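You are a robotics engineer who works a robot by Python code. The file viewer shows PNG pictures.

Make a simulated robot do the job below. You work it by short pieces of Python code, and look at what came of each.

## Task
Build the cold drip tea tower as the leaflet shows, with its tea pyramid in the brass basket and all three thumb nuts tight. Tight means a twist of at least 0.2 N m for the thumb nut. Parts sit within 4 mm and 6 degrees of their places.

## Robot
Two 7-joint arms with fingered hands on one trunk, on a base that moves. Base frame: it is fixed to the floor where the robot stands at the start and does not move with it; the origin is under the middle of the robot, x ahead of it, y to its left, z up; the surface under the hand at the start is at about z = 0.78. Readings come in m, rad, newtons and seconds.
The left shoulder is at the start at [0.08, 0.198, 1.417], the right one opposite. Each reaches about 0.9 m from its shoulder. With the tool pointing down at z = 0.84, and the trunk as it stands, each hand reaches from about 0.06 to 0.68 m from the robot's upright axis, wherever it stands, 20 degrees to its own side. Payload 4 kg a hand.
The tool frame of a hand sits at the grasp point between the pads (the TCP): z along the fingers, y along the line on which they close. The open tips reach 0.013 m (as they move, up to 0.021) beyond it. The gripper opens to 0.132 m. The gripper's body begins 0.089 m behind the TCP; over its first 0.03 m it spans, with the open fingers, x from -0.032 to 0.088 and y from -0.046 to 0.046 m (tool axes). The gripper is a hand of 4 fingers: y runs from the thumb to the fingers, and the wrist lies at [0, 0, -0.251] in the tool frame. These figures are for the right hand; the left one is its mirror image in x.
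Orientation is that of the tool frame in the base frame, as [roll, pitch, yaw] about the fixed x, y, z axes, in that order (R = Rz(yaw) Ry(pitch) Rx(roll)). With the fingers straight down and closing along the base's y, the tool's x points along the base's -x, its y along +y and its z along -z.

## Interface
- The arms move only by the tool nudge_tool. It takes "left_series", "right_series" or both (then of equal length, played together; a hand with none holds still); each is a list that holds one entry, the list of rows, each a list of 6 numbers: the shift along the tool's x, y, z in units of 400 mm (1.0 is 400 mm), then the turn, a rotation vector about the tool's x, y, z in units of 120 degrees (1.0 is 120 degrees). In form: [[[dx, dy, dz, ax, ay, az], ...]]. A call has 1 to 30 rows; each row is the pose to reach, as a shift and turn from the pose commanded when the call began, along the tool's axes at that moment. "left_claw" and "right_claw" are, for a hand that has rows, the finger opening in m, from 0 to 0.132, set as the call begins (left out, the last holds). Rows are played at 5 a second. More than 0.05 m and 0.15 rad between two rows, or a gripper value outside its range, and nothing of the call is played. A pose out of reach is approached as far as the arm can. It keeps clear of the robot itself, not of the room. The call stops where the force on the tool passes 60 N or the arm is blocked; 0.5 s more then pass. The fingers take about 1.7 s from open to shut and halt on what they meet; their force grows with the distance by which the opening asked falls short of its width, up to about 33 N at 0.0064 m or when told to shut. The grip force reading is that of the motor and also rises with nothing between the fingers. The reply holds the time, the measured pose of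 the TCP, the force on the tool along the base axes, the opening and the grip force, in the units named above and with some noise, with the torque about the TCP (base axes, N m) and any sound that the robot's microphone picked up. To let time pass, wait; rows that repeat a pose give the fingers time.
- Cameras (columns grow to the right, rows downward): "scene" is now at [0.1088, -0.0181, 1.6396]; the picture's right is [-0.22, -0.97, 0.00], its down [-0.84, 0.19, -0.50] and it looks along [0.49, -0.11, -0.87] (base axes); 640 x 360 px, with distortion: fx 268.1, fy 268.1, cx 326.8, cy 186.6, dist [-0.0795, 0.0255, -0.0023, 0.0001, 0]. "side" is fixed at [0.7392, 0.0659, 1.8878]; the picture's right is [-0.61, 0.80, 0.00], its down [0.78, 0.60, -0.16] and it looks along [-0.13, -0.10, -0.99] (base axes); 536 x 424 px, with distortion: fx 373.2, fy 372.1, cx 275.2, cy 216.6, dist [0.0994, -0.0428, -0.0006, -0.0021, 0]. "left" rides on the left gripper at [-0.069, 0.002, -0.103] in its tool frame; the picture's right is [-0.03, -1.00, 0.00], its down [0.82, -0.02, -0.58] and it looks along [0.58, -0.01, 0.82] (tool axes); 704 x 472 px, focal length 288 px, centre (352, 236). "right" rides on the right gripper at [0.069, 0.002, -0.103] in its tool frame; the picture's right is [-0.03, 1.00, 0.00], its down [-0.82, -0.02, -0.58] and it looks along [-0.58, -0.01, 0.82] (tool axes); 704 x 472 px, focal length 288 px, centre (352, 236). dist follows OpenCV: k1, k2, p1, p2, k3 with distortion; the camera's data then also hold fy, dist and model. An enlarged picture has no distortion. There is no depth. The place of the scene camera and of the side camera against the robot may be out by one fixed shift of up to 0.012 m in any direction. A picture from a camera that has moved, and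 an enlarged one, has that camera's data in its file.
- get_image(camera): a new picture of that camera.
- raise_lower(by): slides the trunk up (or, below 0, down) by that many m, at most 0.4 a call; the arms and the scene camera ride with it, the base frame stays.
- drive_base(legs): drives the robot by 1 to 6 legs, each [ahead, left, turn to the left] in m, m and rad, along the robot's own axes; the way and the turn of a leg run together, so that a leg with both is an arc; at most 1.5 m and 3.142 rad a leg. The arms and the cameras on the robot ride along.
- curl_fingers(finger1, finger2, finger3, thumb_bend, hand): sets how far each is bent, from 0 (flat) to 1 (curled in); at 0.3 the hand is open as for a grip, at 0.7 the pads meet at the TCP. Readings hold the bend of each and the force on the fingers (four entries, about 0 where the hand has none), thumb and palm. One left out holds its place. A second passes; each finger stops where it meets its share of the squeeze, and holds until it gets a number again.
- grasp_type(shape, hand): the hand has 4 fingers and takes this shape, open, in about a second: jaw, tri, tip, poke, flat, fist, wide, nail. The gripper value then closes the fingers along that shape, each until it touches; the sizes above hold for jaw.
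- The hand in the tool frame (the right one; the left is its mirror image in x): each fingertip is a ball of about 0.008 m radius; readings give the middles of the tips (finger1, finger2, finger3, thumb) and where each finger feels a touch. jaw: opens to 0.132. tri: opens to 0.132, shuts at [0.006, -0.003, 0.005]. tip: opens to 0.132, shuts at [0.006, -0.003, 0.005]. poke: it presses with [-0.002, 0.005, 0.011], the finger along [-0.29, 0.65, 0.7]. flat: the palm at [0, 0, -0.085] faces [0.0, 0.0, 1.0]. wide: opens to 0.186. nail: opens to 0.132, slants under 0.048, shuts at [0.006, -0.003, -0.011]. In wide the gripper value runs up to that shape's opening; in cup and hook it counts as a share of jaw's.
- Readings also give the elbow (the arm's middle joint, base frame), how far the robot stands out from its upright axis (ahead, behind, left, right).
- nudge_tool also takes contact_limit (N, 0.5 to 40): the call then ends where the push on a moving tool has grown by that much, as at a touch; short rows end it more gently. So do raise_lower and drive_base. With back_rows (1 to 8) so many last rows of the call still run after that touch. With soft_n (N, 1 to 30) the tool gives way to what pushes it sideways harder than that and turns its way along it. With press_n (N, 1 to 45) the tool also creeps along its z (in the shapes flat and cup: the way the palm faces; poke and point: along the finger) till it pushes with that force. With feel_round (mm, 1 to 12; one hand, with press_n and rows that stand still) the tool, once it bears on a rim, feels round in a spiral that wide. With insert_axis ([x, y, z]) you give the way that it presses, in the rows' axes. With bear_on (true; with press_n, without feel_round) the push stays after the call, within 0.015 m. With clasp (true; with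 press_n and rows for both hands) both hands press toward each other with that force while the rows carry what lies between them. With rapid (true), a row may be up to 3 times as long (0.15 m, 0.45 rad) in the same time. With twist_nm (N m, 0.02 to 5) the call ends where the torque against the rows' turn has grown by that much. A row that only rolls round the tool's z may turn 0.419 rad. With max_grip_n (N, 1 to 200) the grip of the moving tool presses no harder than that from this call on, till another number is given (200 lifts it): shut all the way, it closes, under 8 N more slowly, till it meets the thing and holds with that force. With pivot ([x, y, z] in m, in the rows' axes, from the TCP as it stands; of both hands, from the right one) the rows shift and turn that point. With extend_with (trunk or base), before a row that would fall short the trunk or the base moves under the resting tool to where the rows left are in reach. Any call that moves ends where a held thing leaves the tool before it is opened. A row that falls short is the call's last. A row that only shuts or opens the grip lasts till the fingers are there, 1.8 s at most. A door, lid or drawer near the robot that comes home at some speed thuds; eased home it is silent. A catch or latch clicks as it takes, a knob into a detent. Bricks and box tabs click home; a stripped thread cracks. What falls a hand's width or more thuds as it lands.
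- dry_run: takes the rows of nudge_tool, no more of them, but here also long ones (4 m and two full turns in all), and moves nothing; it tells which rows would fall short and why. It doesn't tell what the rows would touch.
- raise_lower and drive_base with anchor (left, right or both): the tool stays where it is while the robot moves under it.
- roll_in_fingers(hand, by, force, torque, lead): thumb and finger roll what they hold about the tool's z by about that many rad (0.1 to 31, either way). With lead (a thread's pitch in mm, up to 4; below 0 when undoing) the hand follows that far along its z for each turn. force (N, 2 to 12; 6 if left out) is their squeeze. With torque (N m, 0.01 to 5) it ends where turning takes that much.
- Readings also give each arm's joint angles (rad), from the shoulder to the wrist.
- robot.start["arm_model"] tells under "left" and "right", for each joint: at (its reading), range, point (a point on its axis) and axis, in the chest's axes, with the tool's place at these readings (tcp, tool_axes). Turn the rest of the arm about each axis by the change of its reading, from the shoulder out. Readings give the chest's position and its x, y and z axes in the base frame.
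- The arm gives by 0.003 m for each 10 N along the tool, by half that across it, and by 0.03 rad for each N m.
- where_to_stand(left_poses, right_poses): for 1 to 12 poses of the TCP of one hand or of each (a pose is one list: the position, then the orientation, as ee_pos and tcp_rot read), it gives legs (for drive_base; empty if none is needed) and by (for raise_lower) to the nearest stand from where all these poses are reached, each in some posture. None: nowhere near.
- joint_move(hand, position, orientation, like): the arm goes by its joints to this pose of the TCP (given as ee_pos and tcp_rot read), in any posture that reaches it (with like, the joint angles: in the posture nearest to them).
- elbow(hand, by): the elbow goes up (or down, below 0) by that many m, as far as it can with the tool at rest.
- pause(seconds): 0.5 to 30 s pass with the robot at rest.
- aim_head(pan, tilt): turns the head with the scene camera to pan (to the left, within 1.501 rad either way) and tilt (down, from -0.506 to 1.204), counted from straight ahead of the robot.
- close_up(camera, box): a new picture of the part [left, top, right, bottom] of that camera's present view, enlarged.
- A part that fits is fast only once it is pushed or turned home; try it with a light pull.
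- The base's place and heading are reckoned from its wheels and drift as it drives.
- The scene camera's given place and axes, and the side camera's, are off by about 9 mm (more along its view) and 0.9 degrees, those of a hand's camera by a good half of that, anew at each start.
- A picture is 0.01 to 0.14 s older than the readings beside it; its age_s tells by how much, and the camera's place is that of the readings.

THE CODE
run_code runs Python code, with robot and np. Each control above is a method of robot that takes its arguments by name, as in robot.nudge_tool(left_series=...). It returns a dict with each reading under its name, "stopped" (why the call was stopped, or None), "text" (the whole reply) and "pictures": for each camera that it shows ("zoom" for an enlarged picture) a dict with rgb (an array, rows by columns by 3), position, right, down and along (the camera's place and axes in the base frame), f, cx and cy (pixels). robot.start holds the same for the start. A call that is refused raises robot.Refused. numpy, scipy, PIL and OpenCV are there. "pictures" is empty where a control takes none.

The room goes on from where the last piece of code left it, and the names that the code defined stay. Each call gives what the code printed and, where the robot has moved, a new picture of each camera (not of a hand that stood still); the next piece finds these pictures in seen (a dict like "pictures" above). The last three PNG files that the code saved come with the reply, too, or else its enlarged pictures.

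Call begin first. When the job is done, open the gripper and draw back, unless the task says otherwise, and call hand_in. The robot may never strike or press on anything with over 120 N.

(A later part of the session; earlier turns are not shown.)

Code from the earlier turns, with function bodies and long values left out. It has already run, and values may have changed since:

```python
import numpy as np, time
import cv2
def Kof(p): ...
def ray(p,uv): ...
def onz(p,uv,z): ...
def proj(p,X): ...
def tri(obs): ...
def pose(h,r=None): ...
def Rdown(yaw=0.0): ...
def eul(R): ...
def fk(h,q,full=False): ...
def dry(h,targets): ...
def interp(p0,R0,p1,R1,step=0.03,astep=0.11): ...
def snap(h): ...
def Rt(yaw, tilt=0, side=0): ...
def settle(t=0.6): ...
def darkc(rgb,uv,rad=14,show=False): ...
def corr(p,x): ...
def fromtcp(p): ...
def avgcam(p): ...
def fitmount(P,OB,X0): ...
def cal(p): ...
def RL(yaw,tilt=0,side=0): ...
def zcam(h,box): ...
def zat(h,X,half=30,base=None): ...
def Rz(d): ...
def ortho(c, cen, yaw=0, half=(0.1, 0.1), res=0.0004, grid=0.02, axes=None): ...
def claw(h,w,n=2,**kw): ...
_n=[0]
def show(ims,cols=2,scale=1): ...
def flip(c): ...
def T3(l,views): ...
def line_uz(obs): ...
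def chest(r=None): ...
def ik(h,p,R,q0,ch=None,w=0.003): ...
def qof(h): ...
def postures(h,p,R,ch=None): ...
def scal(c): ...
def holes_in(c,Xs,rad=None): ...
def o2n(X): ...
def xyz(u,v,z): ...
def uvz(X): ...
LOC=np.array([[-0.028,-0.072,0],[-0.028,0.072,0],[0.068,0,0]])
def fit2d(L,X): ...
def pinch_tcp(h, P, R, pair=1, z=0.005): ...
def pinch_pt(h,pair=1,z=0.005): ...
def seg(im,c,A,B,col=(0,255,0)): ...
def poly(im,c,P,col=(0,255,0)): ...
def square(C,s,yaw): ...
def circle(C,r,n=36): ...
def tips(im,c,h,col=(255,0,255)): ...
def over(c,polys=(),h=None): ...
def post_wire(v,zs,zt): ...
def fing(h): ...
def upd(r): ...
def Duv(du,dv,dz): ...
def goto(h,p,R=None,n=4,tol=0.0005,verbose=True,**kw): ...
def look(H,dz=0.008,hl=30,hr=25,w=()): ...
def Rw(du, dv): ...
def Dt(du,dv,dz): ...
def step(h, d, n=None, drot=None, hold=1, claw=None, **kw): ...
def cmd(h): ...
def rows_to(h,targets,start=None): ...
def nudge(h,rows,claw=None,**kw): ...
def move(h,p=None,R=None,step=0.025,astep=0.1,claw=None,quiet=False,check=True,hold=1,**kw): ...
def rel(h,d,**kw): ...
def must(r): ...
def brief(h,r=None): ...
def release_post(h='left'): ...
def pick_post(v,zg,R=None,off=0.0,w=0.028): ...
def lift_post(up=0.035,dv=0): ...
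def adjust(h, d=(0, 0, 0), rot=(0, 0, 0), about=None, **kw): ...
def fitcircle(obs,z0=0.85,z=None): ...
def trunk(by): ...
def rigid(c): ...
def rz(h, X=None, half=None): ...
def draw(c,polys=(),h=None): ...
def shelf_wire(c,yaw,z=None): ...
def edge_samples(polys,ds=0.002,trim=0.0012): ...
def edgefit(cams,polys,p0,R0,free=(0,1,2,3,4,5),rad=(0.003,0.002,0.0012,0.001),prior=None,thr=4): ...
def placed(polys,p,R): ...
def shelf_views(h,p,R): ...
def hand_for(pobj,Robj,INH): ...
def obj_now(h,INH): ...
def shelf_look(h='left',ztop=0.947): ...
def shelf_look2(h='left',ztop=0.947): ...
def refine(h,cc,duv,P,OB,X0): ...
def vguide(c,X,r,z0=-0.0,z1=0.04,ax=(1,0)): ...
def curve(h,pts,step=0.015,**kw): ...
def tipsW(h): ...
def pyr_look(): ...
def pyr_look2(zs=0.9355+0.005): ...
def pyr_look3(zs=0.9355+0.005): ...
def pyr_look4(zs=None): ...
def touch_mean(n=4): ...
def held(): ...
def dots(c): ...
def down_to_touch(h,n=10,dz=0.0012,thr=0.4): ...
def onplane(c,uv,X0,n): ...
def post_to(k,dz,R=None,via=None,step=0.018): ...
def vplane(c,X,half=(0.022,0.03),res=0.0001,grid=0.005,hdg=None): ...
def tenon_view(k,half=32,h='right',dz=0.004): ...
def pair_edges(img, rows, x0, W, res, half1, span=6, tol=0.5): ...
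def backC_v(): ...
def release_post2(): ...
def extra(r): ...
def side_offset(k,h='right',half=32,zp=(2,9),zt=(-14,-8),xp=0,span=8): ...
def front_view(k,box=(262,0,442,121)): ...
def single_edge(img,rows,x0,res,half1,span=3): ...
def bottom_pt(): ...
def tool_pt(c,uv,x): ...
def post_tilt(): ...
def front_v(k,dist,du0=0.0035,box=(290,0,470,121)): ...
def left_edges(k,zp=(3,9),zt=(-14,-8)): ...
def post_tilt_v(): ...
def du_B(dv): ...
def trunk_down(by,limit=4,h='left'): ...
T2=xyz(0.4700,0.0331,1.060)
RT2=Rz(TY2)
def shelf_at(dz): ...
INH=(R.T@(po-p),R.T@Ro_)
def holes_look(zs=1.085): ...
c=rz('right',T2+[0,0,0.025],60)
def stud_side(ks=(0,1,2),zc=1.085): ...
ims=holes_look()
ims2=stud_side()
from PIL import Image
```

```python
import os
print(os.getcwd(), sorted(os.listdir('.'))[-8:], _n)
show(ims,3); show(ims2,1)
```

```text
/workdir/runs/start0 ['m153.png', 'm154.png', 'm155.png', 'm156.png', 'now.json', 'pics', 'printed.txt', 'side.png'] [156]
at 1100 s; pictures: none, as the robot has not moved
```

View /workdir/runs/start0/m155.png

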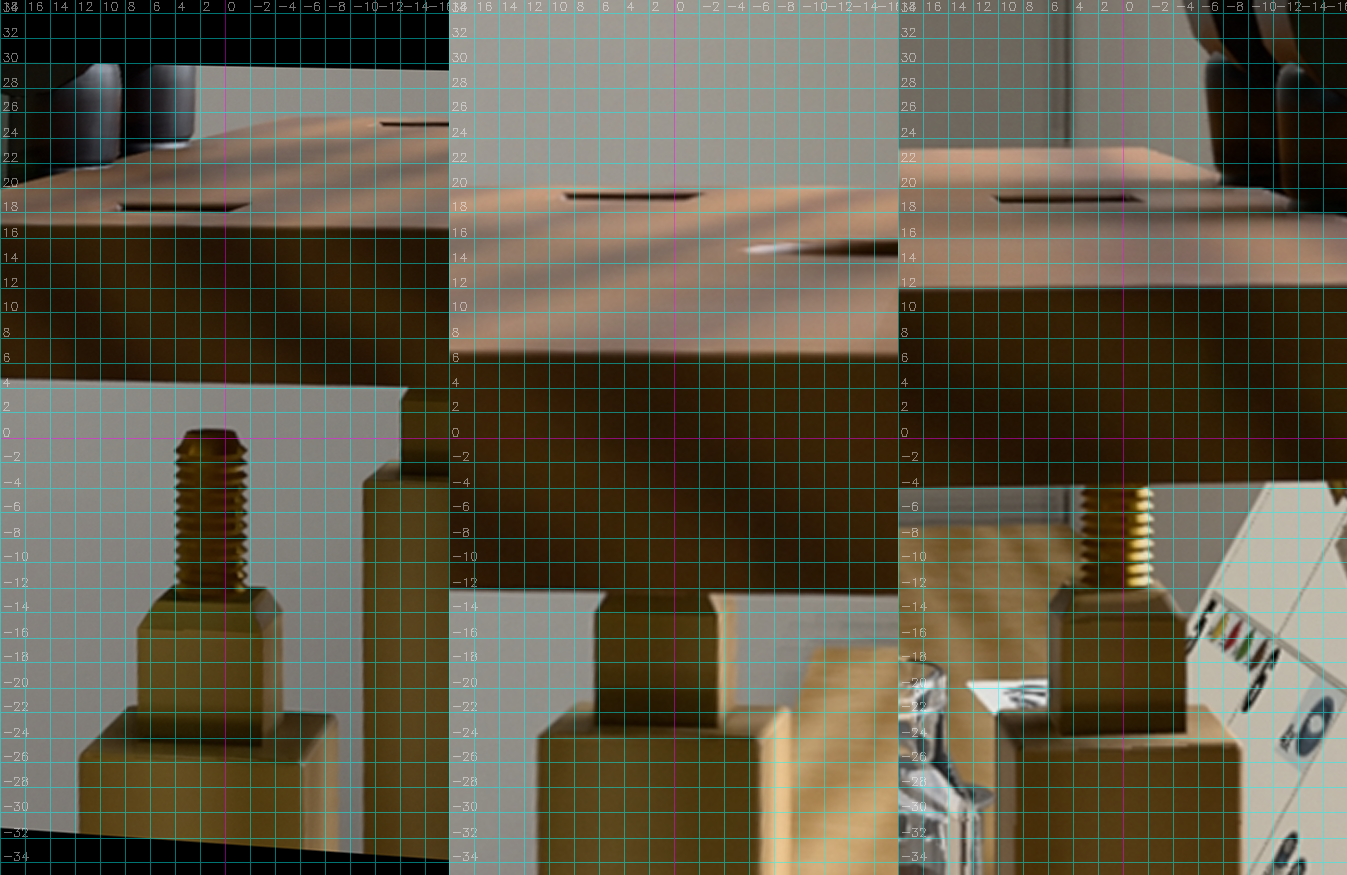

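View /workdir/runs/start0/m156.png

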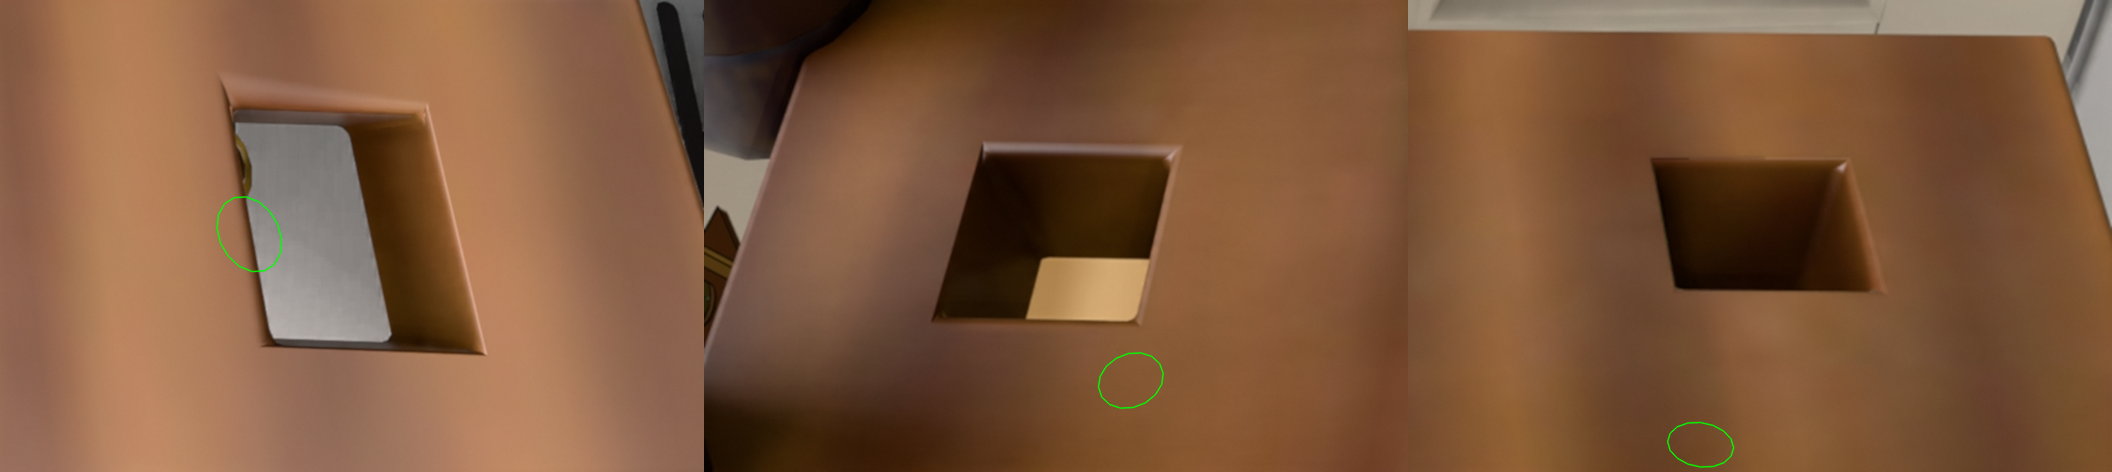

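```python
show(ims2,3)
```

```text
at 1100 s; pictures: m159.png
```

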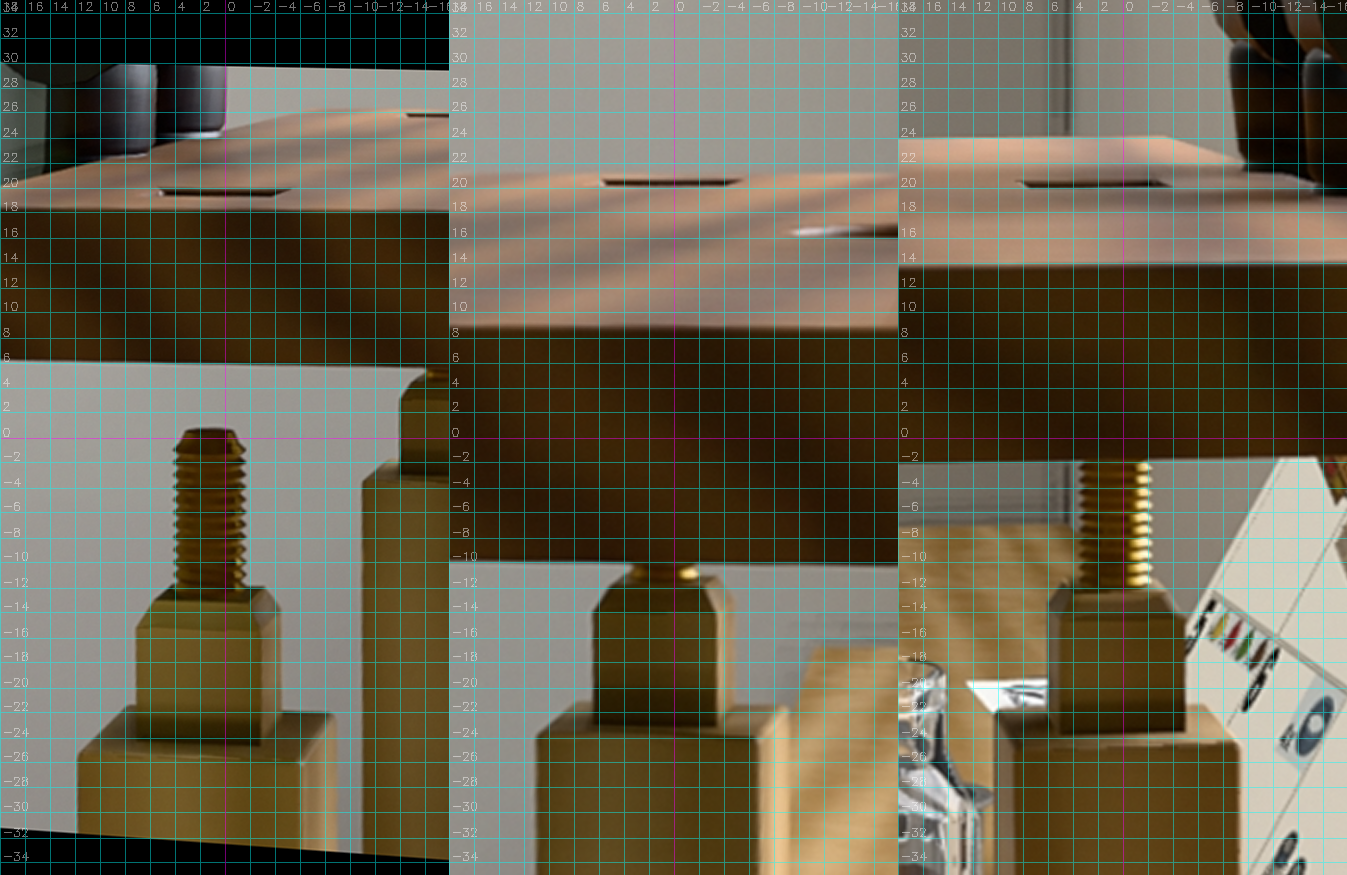

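```python
adjust('left',(0.5,-5,-2))
print(uvz(obj_now('left',INH)[0]))
ims=holes_look(1.081); ims2=stud_side()
show(ims[:2],2); show(ims2,3)
```

```text
l uvz [0.4907 0.0315 1.0987] rpy [-179.4    0.7 -105.6] F [1.4, -0.3, -0.7] T [0.01, 0.01, 0.02] w 0.1265 g 25.8 
[0.4722 0.0317 1.099 ]
0 view 101.4
1 view 97.7
2 view 83.4
at 1101 s; pictures: scene, left, side, m160.png, m161.png
```

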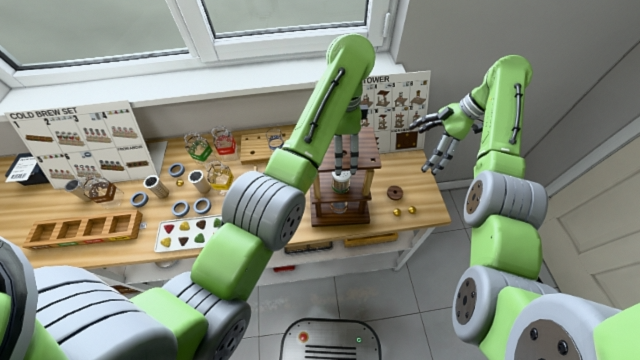

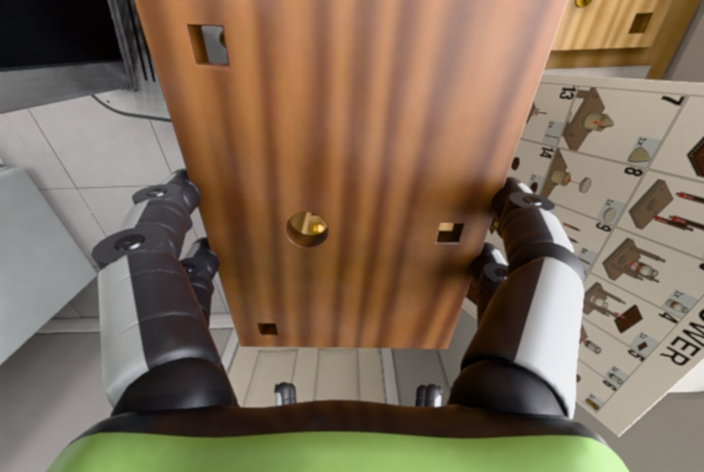

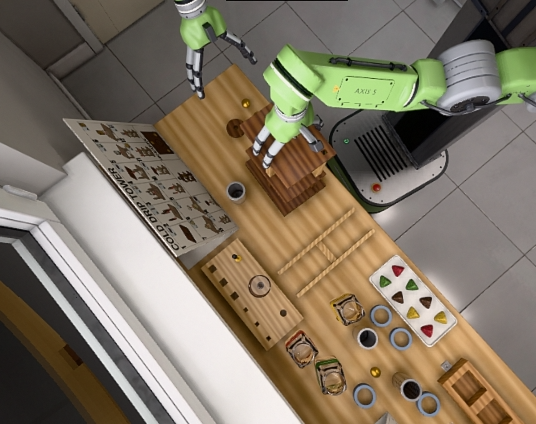

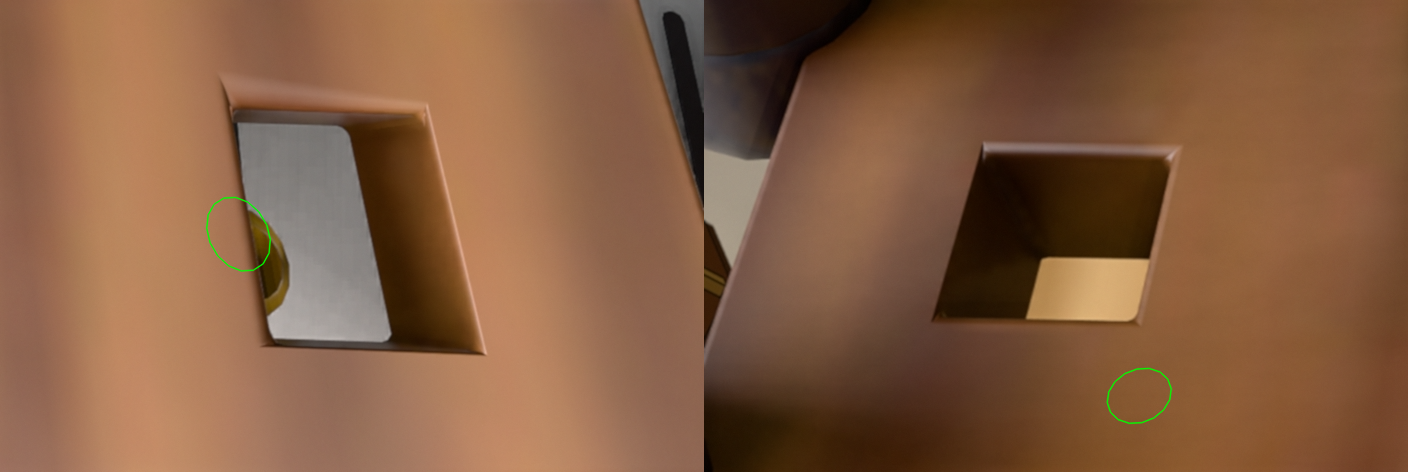

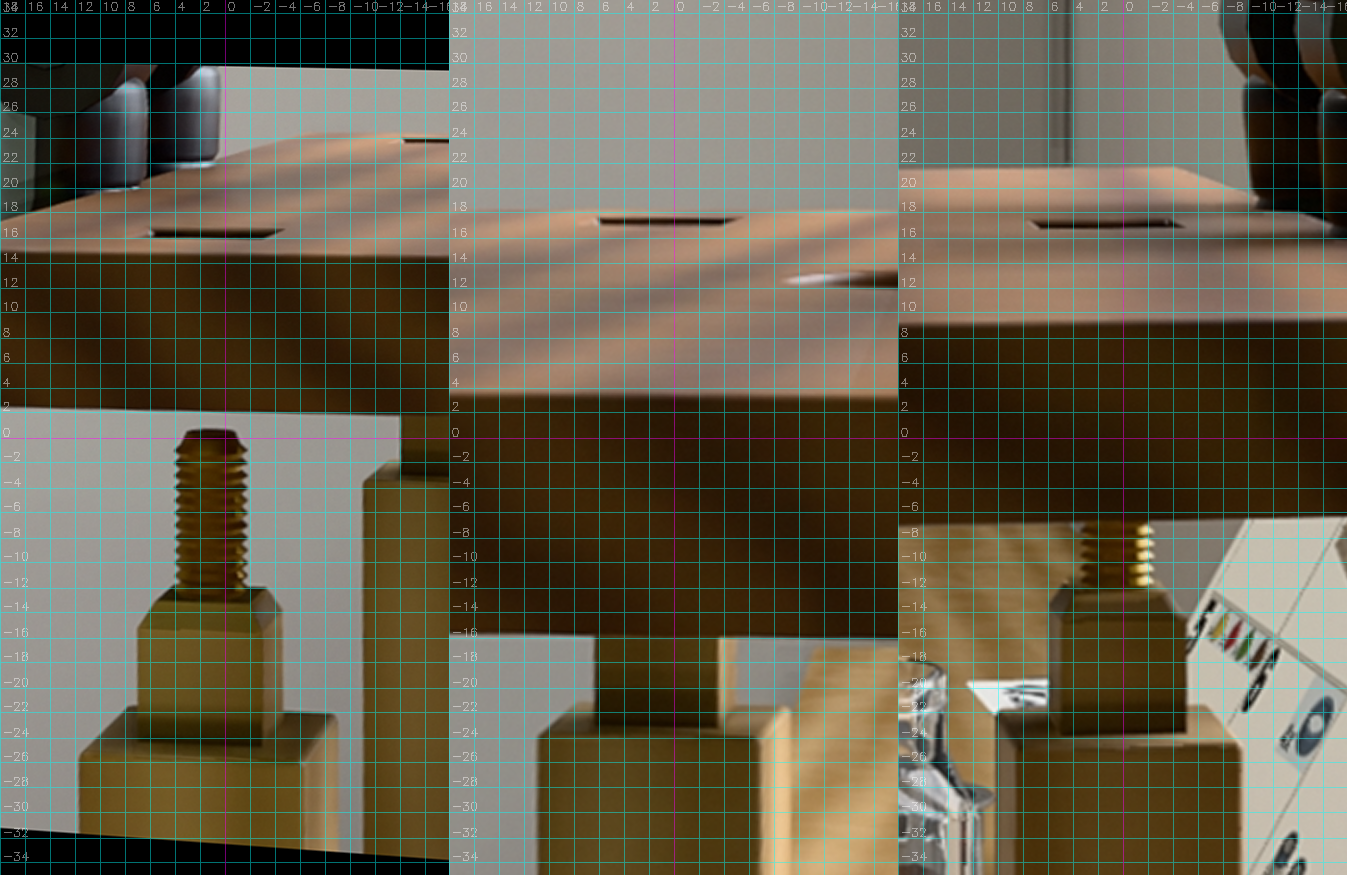

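```python
trunk_down(0.014,3)
print(uvz(obj_now('left',INH)[0]))
def holes_look2(dz):
    ps,Rs_=obj_now('left',INH); ims=[]
    for k,hf in((1,40),(2,28),(0,22)):
        c=rz('left',ps+Rs_@LOC[k],hf)
        X=ps+Rs_@LOC[k]
        ims.append(draw(c,[circle(X+[0,0,dz],0.002,16),circle(X+[0,0,dz-0.0015],0.003,16)]))
    return ims
ims=holes_look2(-0.0025); ims2=stud_side()
show(ims,2); show(ims2,3)
```

```text
trunk: went down 13.5 mm None [-0.0243, 0.148, 1.4056]
l uvz [0.4906 0.0312 1.0852] rpy [-179.5    0.7 -105.6] F [-0.3, -0.3, -2.0] T [0.02, 0.03, 0.02] w 0.1263 g 26.0 
[0.472  0.0313 1.0853]
0 view 102.0
1 view 98.1
2 view 83.9
at 1103 s; pictures: scene, right, left, side, m162.png, m163.png
```

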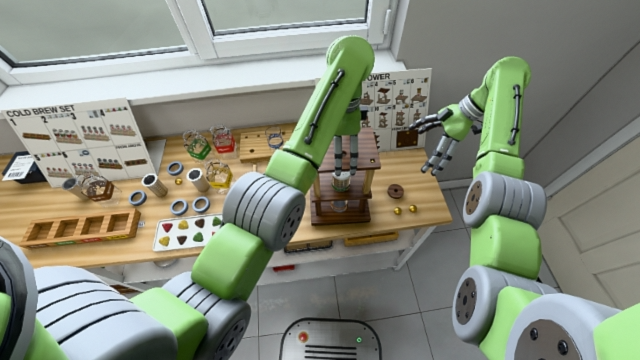

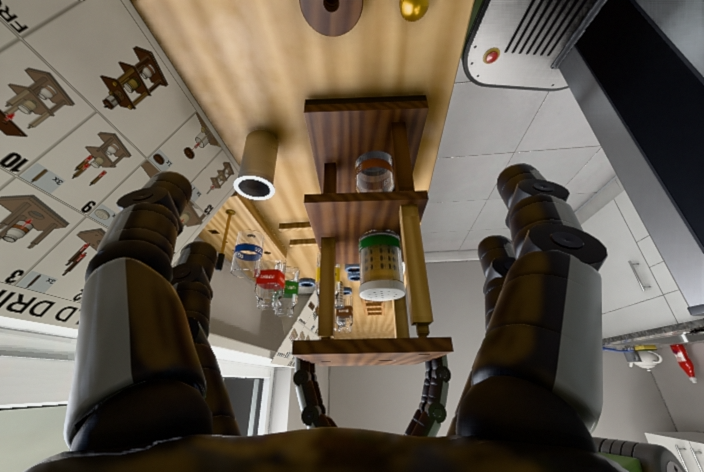

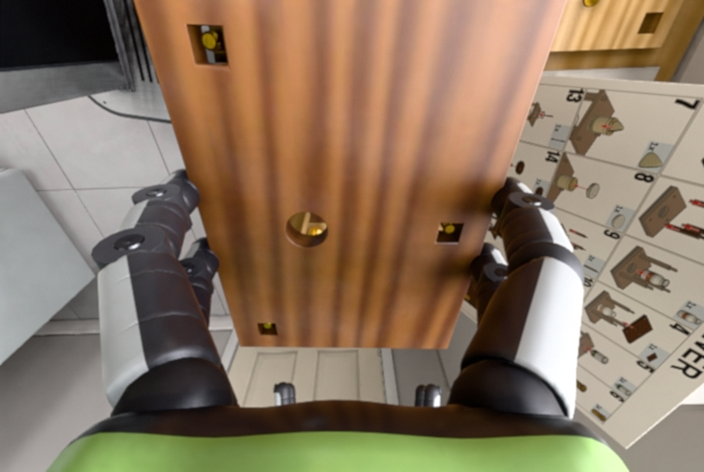

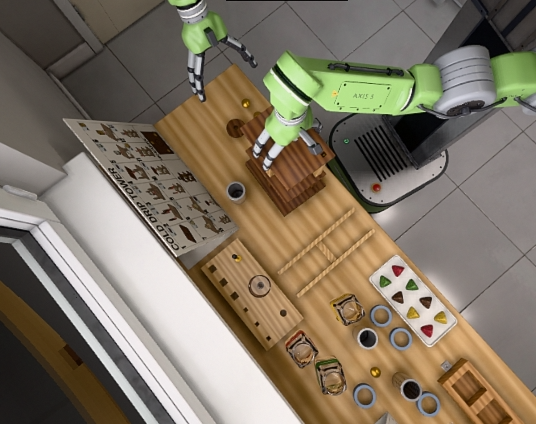

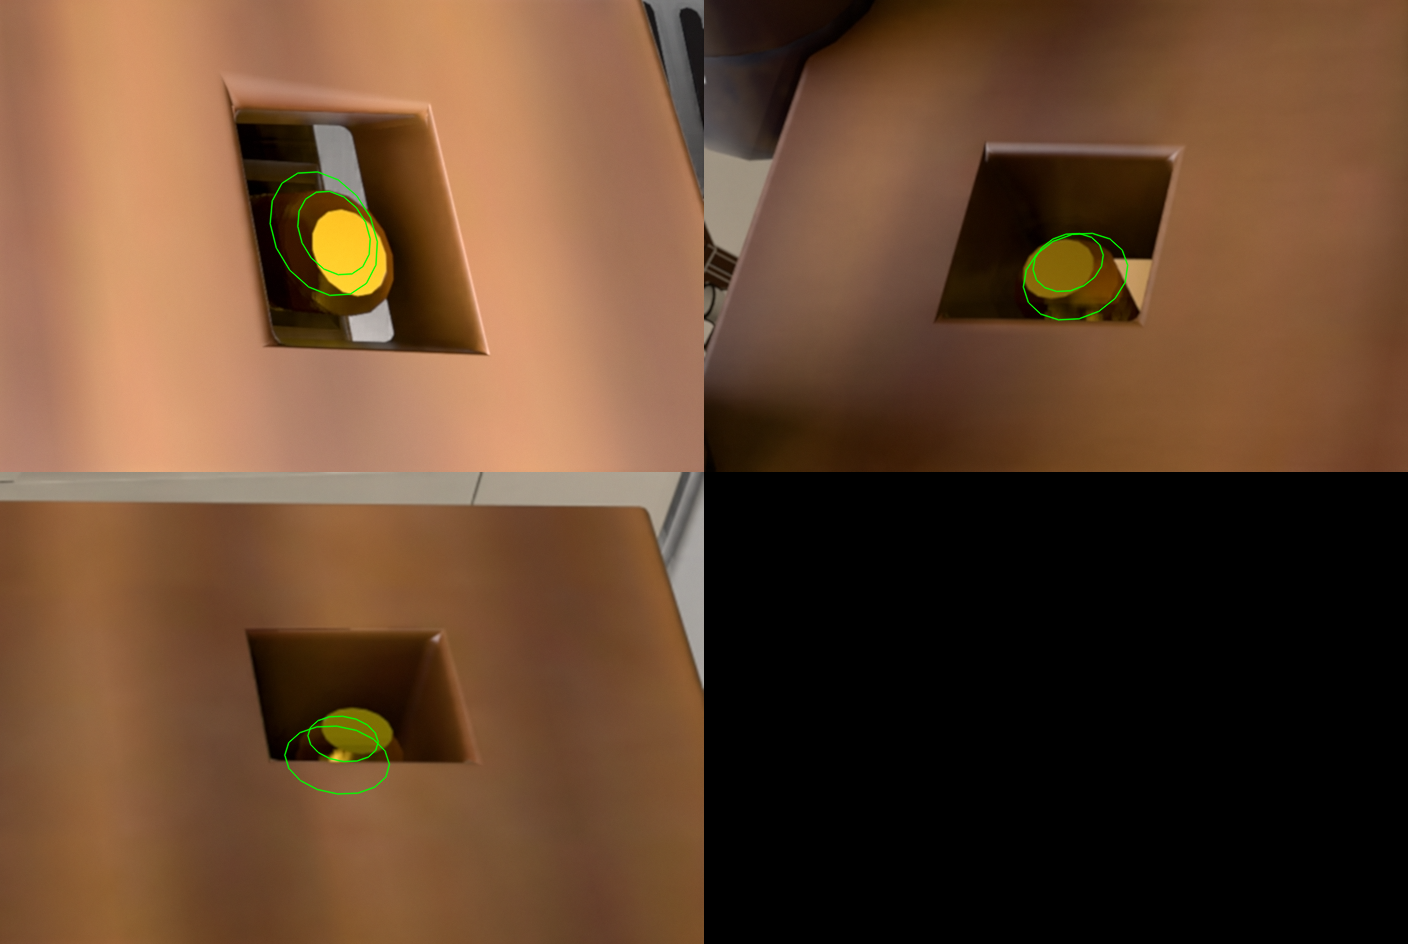

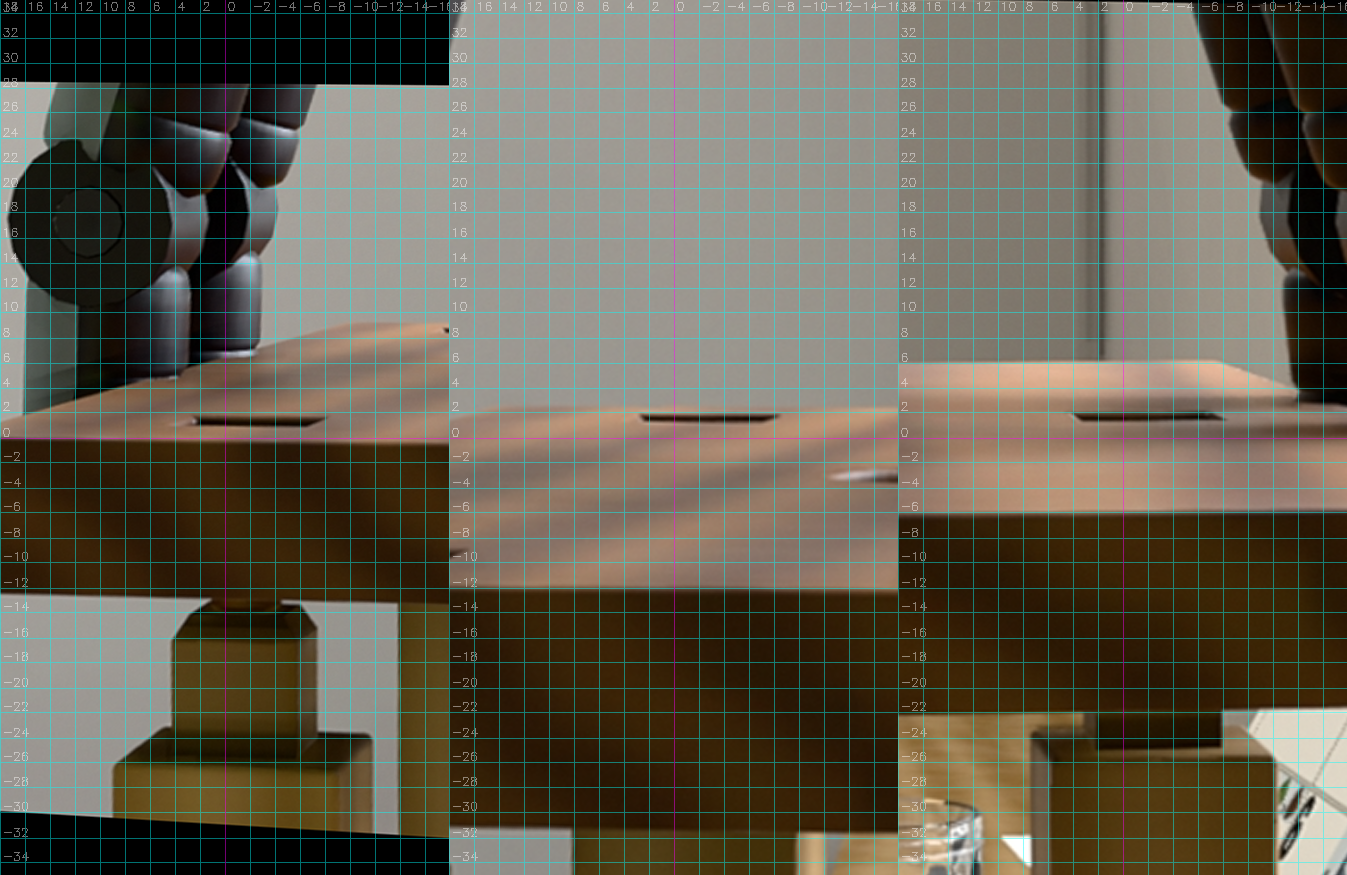

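```python
ps,Rs_=obj_now('left',INH)
cs={k:rz('left',ps+Rs_@LOC[k],hf) for k,hf in((1,40),(2,28),(0,22))}
stud={1:(349,252),2:(356,268),0:(357,258)}
cor={1:[(230,104),(429,104),(488,354),(263,346)],2:[(281,143),(481,146),(440,324),(230,322)],0:[(244,157),(443,158),(480,292),(268,289)]}
def ray(c,px): 
    d=np.array(c['along'])+np.array(c['right'])*(px[0]-c['cx'])/c['f']+np.array(c['down'])*(px[1]-c['cy'])/c['f']; return np.array(c['position']),d
def onsh(c,px,dz):
    o,d=ray(c,px); o=Rs_.T@(o-ps); d=Rs_.T@d; t=(dz-o[2])/d[2]; return (o+t*d)[:2]*1000
for k in (0,1,2):
    H=np.array([onsh(cs[k],p,0) for p in cor[k]]); print(k,'hole',H.mean(0).round(2),'size',np.ptp(H,axis=0).round(1))
    for dz in (-0.001,-0.002,-0.003): print('   ',dz,(onsh(cs[k],stud[k],dz)-H.mean(0)).round(2))
```

```text
0 hole [-28.42 -72.71] size [11.8 11.8]
    -0.001 [0.09 1.83]
    -0.002 [-0.31  0.58]
    -0.003 [-0.72 -0.68]
1 hole [-28.13  71.57] size [12.1 11.7]
    -0.001 [0.08 1.36]
    -0.002 [-0.32  1.35]
    -0.003 [-0.73  1.34]
2 hole [67.67 -0.46] size [11.8 12.3]
    -0.001 [0.03 1.83]
    -0.002 [0.46 1.2 ]
    -0.003 [0.89 0.57]
at 1103 s; pictures: 1726_zoom.png, 1727_zoom.png, 1728_zoom.png
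```

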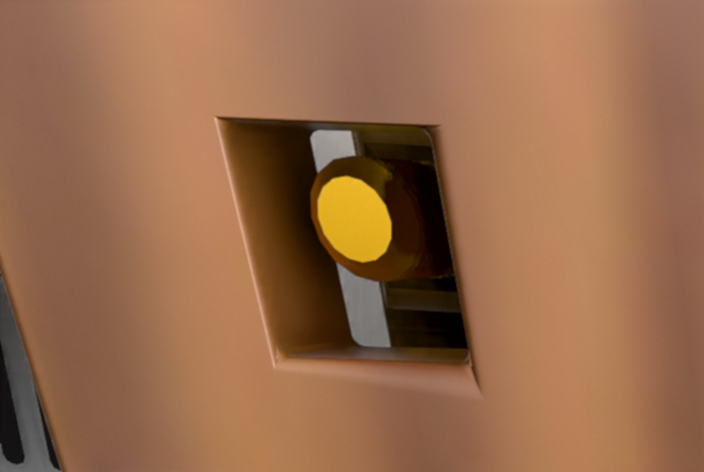

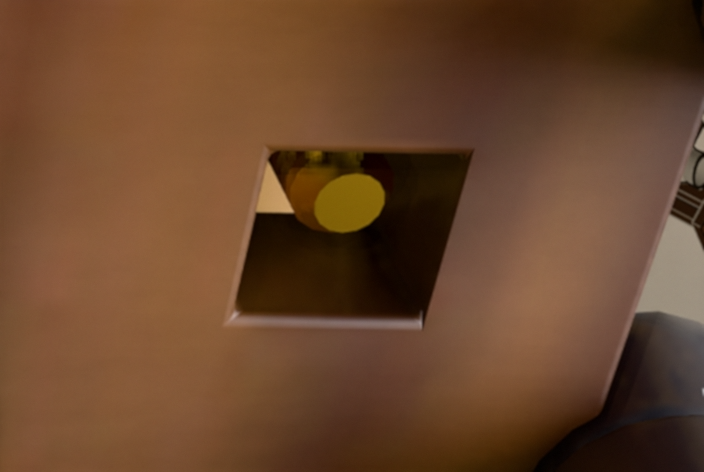

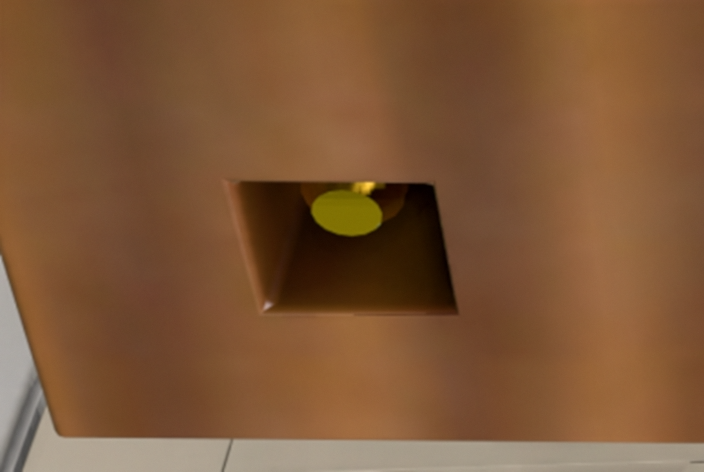

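```python
HC={k:np.array([onsh(cs[k],p,0) for p in cor[k]]).mean(0) for k in cor}
def stud_meas(showit=True):
    global ps,Rs_
    ps,Rs_=obj_now('left',INH); out={}; ims=[]; cc={}
    for k,hf in((1,40),(2,28),(0,22)):
        c=rz('left',ps+Rs_@LOC[k],hf); im=c['rgb'].astype(float); cc[k]=c
        m=((im[...,1]>0.72*im[...,0])&(im[...,2]<0.32*im[...,0])&(im[...,0]>95)).astype(np.uint8)
        m=cv2.morphologyEx(m,cv2.MORPH_OPEN,np.ones((21,21),np.uint8))
        n,lab,st,ce=cv2.connectedComponentsWithStats(m); j=1+np.argmax(st[1:,4]); out[k]=ce[j]
        d=c['rgb'].copy(); cv2.drawMarker(d,(int(ce[j][0]),int(ce[j][1])),(0,0,255)); ims.append(d[80:400,180:520])
    from scipy.optimize import least_squares
    def res(x):
        return np.concatenate([onsh(cc[k],out[k],-x[3]/1000)-HC[k]-x[:2]-np.radians(x[2])*np.array([-HC[k][1],HC[k][0]]) for k in (0,1,2)])
    s=least_squares(res,[0,0,0,1.5]); print('need du,dv,yaw, depth',s.x.round(2),'res',s.fun.round(2))
    if showit: show(ims,3)
    return s.x
x=stud_meas(False)
adjust('left',(x[0],x[1],0))
x=stud_meas()
```

```text
need du,dv,yaw, depth [0.1  1.56 0.06 1.25] res [-0.14  0.07 -0.03 -0.15  0.17  0.08]
l uvz [0.4916 0.0323 1.0864] rpy [-179.5    0.6 -105.8] F [0.2, 0.4, -2.1] T [0.0, 0.02, 0.03] w 0.1263 g 26.2 
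need du,dv,yaw, depth [-0.44  0.89  0.07  1.78] res [-0.14  0.05 -0.01 -0.15  0.15  0.1 ]
at 1104 s; pictures: scene, side, m164.png
```

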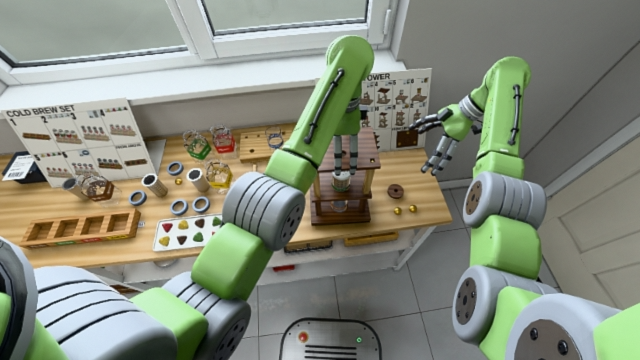

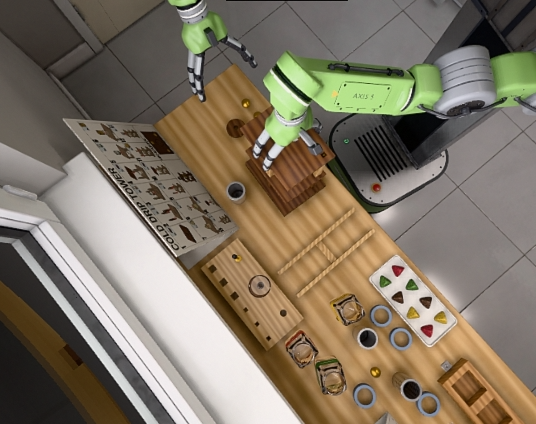

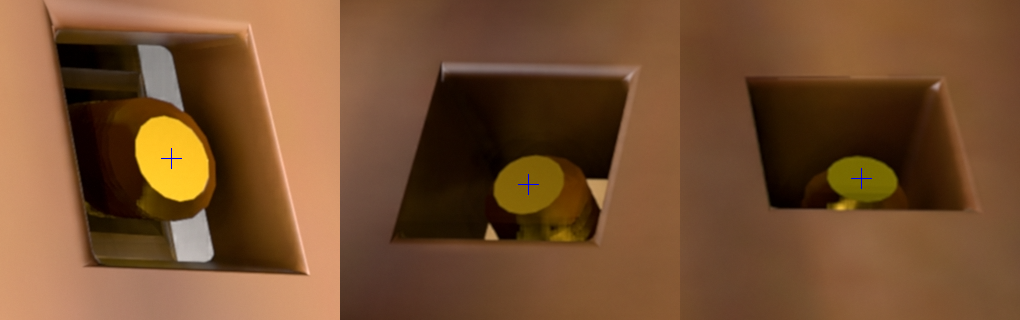

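```python
for it in range(7):
    if max(abs(x[0])+abs(x[2])*1.25,abs(x[1])+abs(x[2])*1.2)<0.38: break
    adjust('left',(0.7*x[0],0.7*x[1],0.5*(2.0-x[3])),quiet=True)
    x=stud_meas(False)
x=stud_meas(); brief('left')
```

```text
need du,dv,yaw, depth [0.07 0.08 0.07 1.54] res [-0.15  0.07 -0.03 -0.16  0.18  0.09]
need du,dv,yaw, depth [0.06 0.08 0.07 1.54] res [-0.15  0.07 -0.03 -0.16  0.17  0.09]
l uvz [0.4913 0.0342 1.0854] rpy [-179.3    0.6 -105.7] F [-0.4, -0.2, -1.0] T [0.01, -0.01, 0.02] w 0.1263 g 26.1
at 1104 s; pictures: scene, side, m165.png
```

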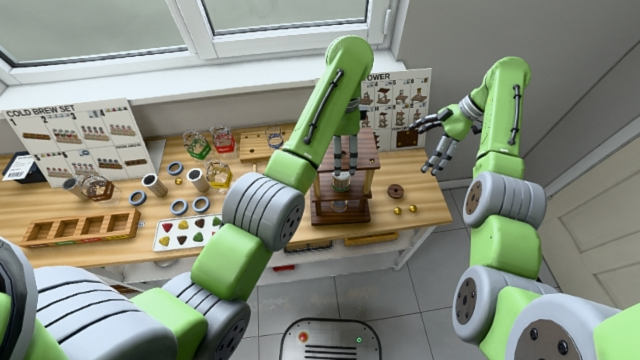

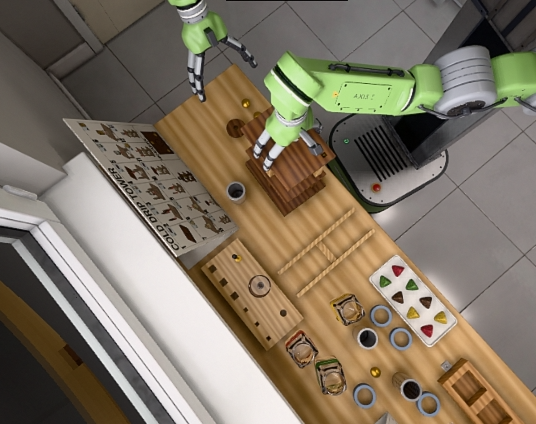

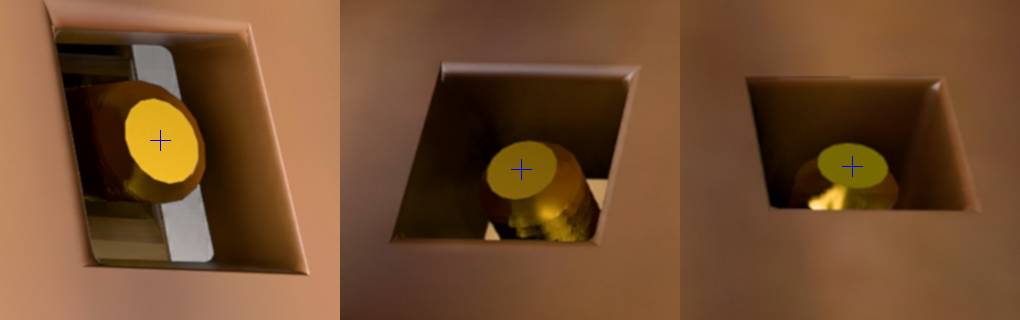

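```python
trunk_down(0.015,5)
print(uvz(obj_now('left',INH)[0]))
ims=holes_look2(0.012); ims2=stud_side()
show(ims,2); show(ims2,3)
```

```text
trunk: went down 15.2 mm None [-0.024, 0.1472, 1.3907]
l uvz [0.4909 0.0345 1.0702] rpy [-179.5    0.7 -105.8] F [0.4, 0.2, 1.1] T [0.04, 0.02, 0.02] w 0.1263 g 25.6 
[0.4723 0.0346 1.0704]
0 view 101.4
1 view 97.7
2 view 83.4
at 1106 s; pictures: scene, right, left, side, m166.png, m167.png
```

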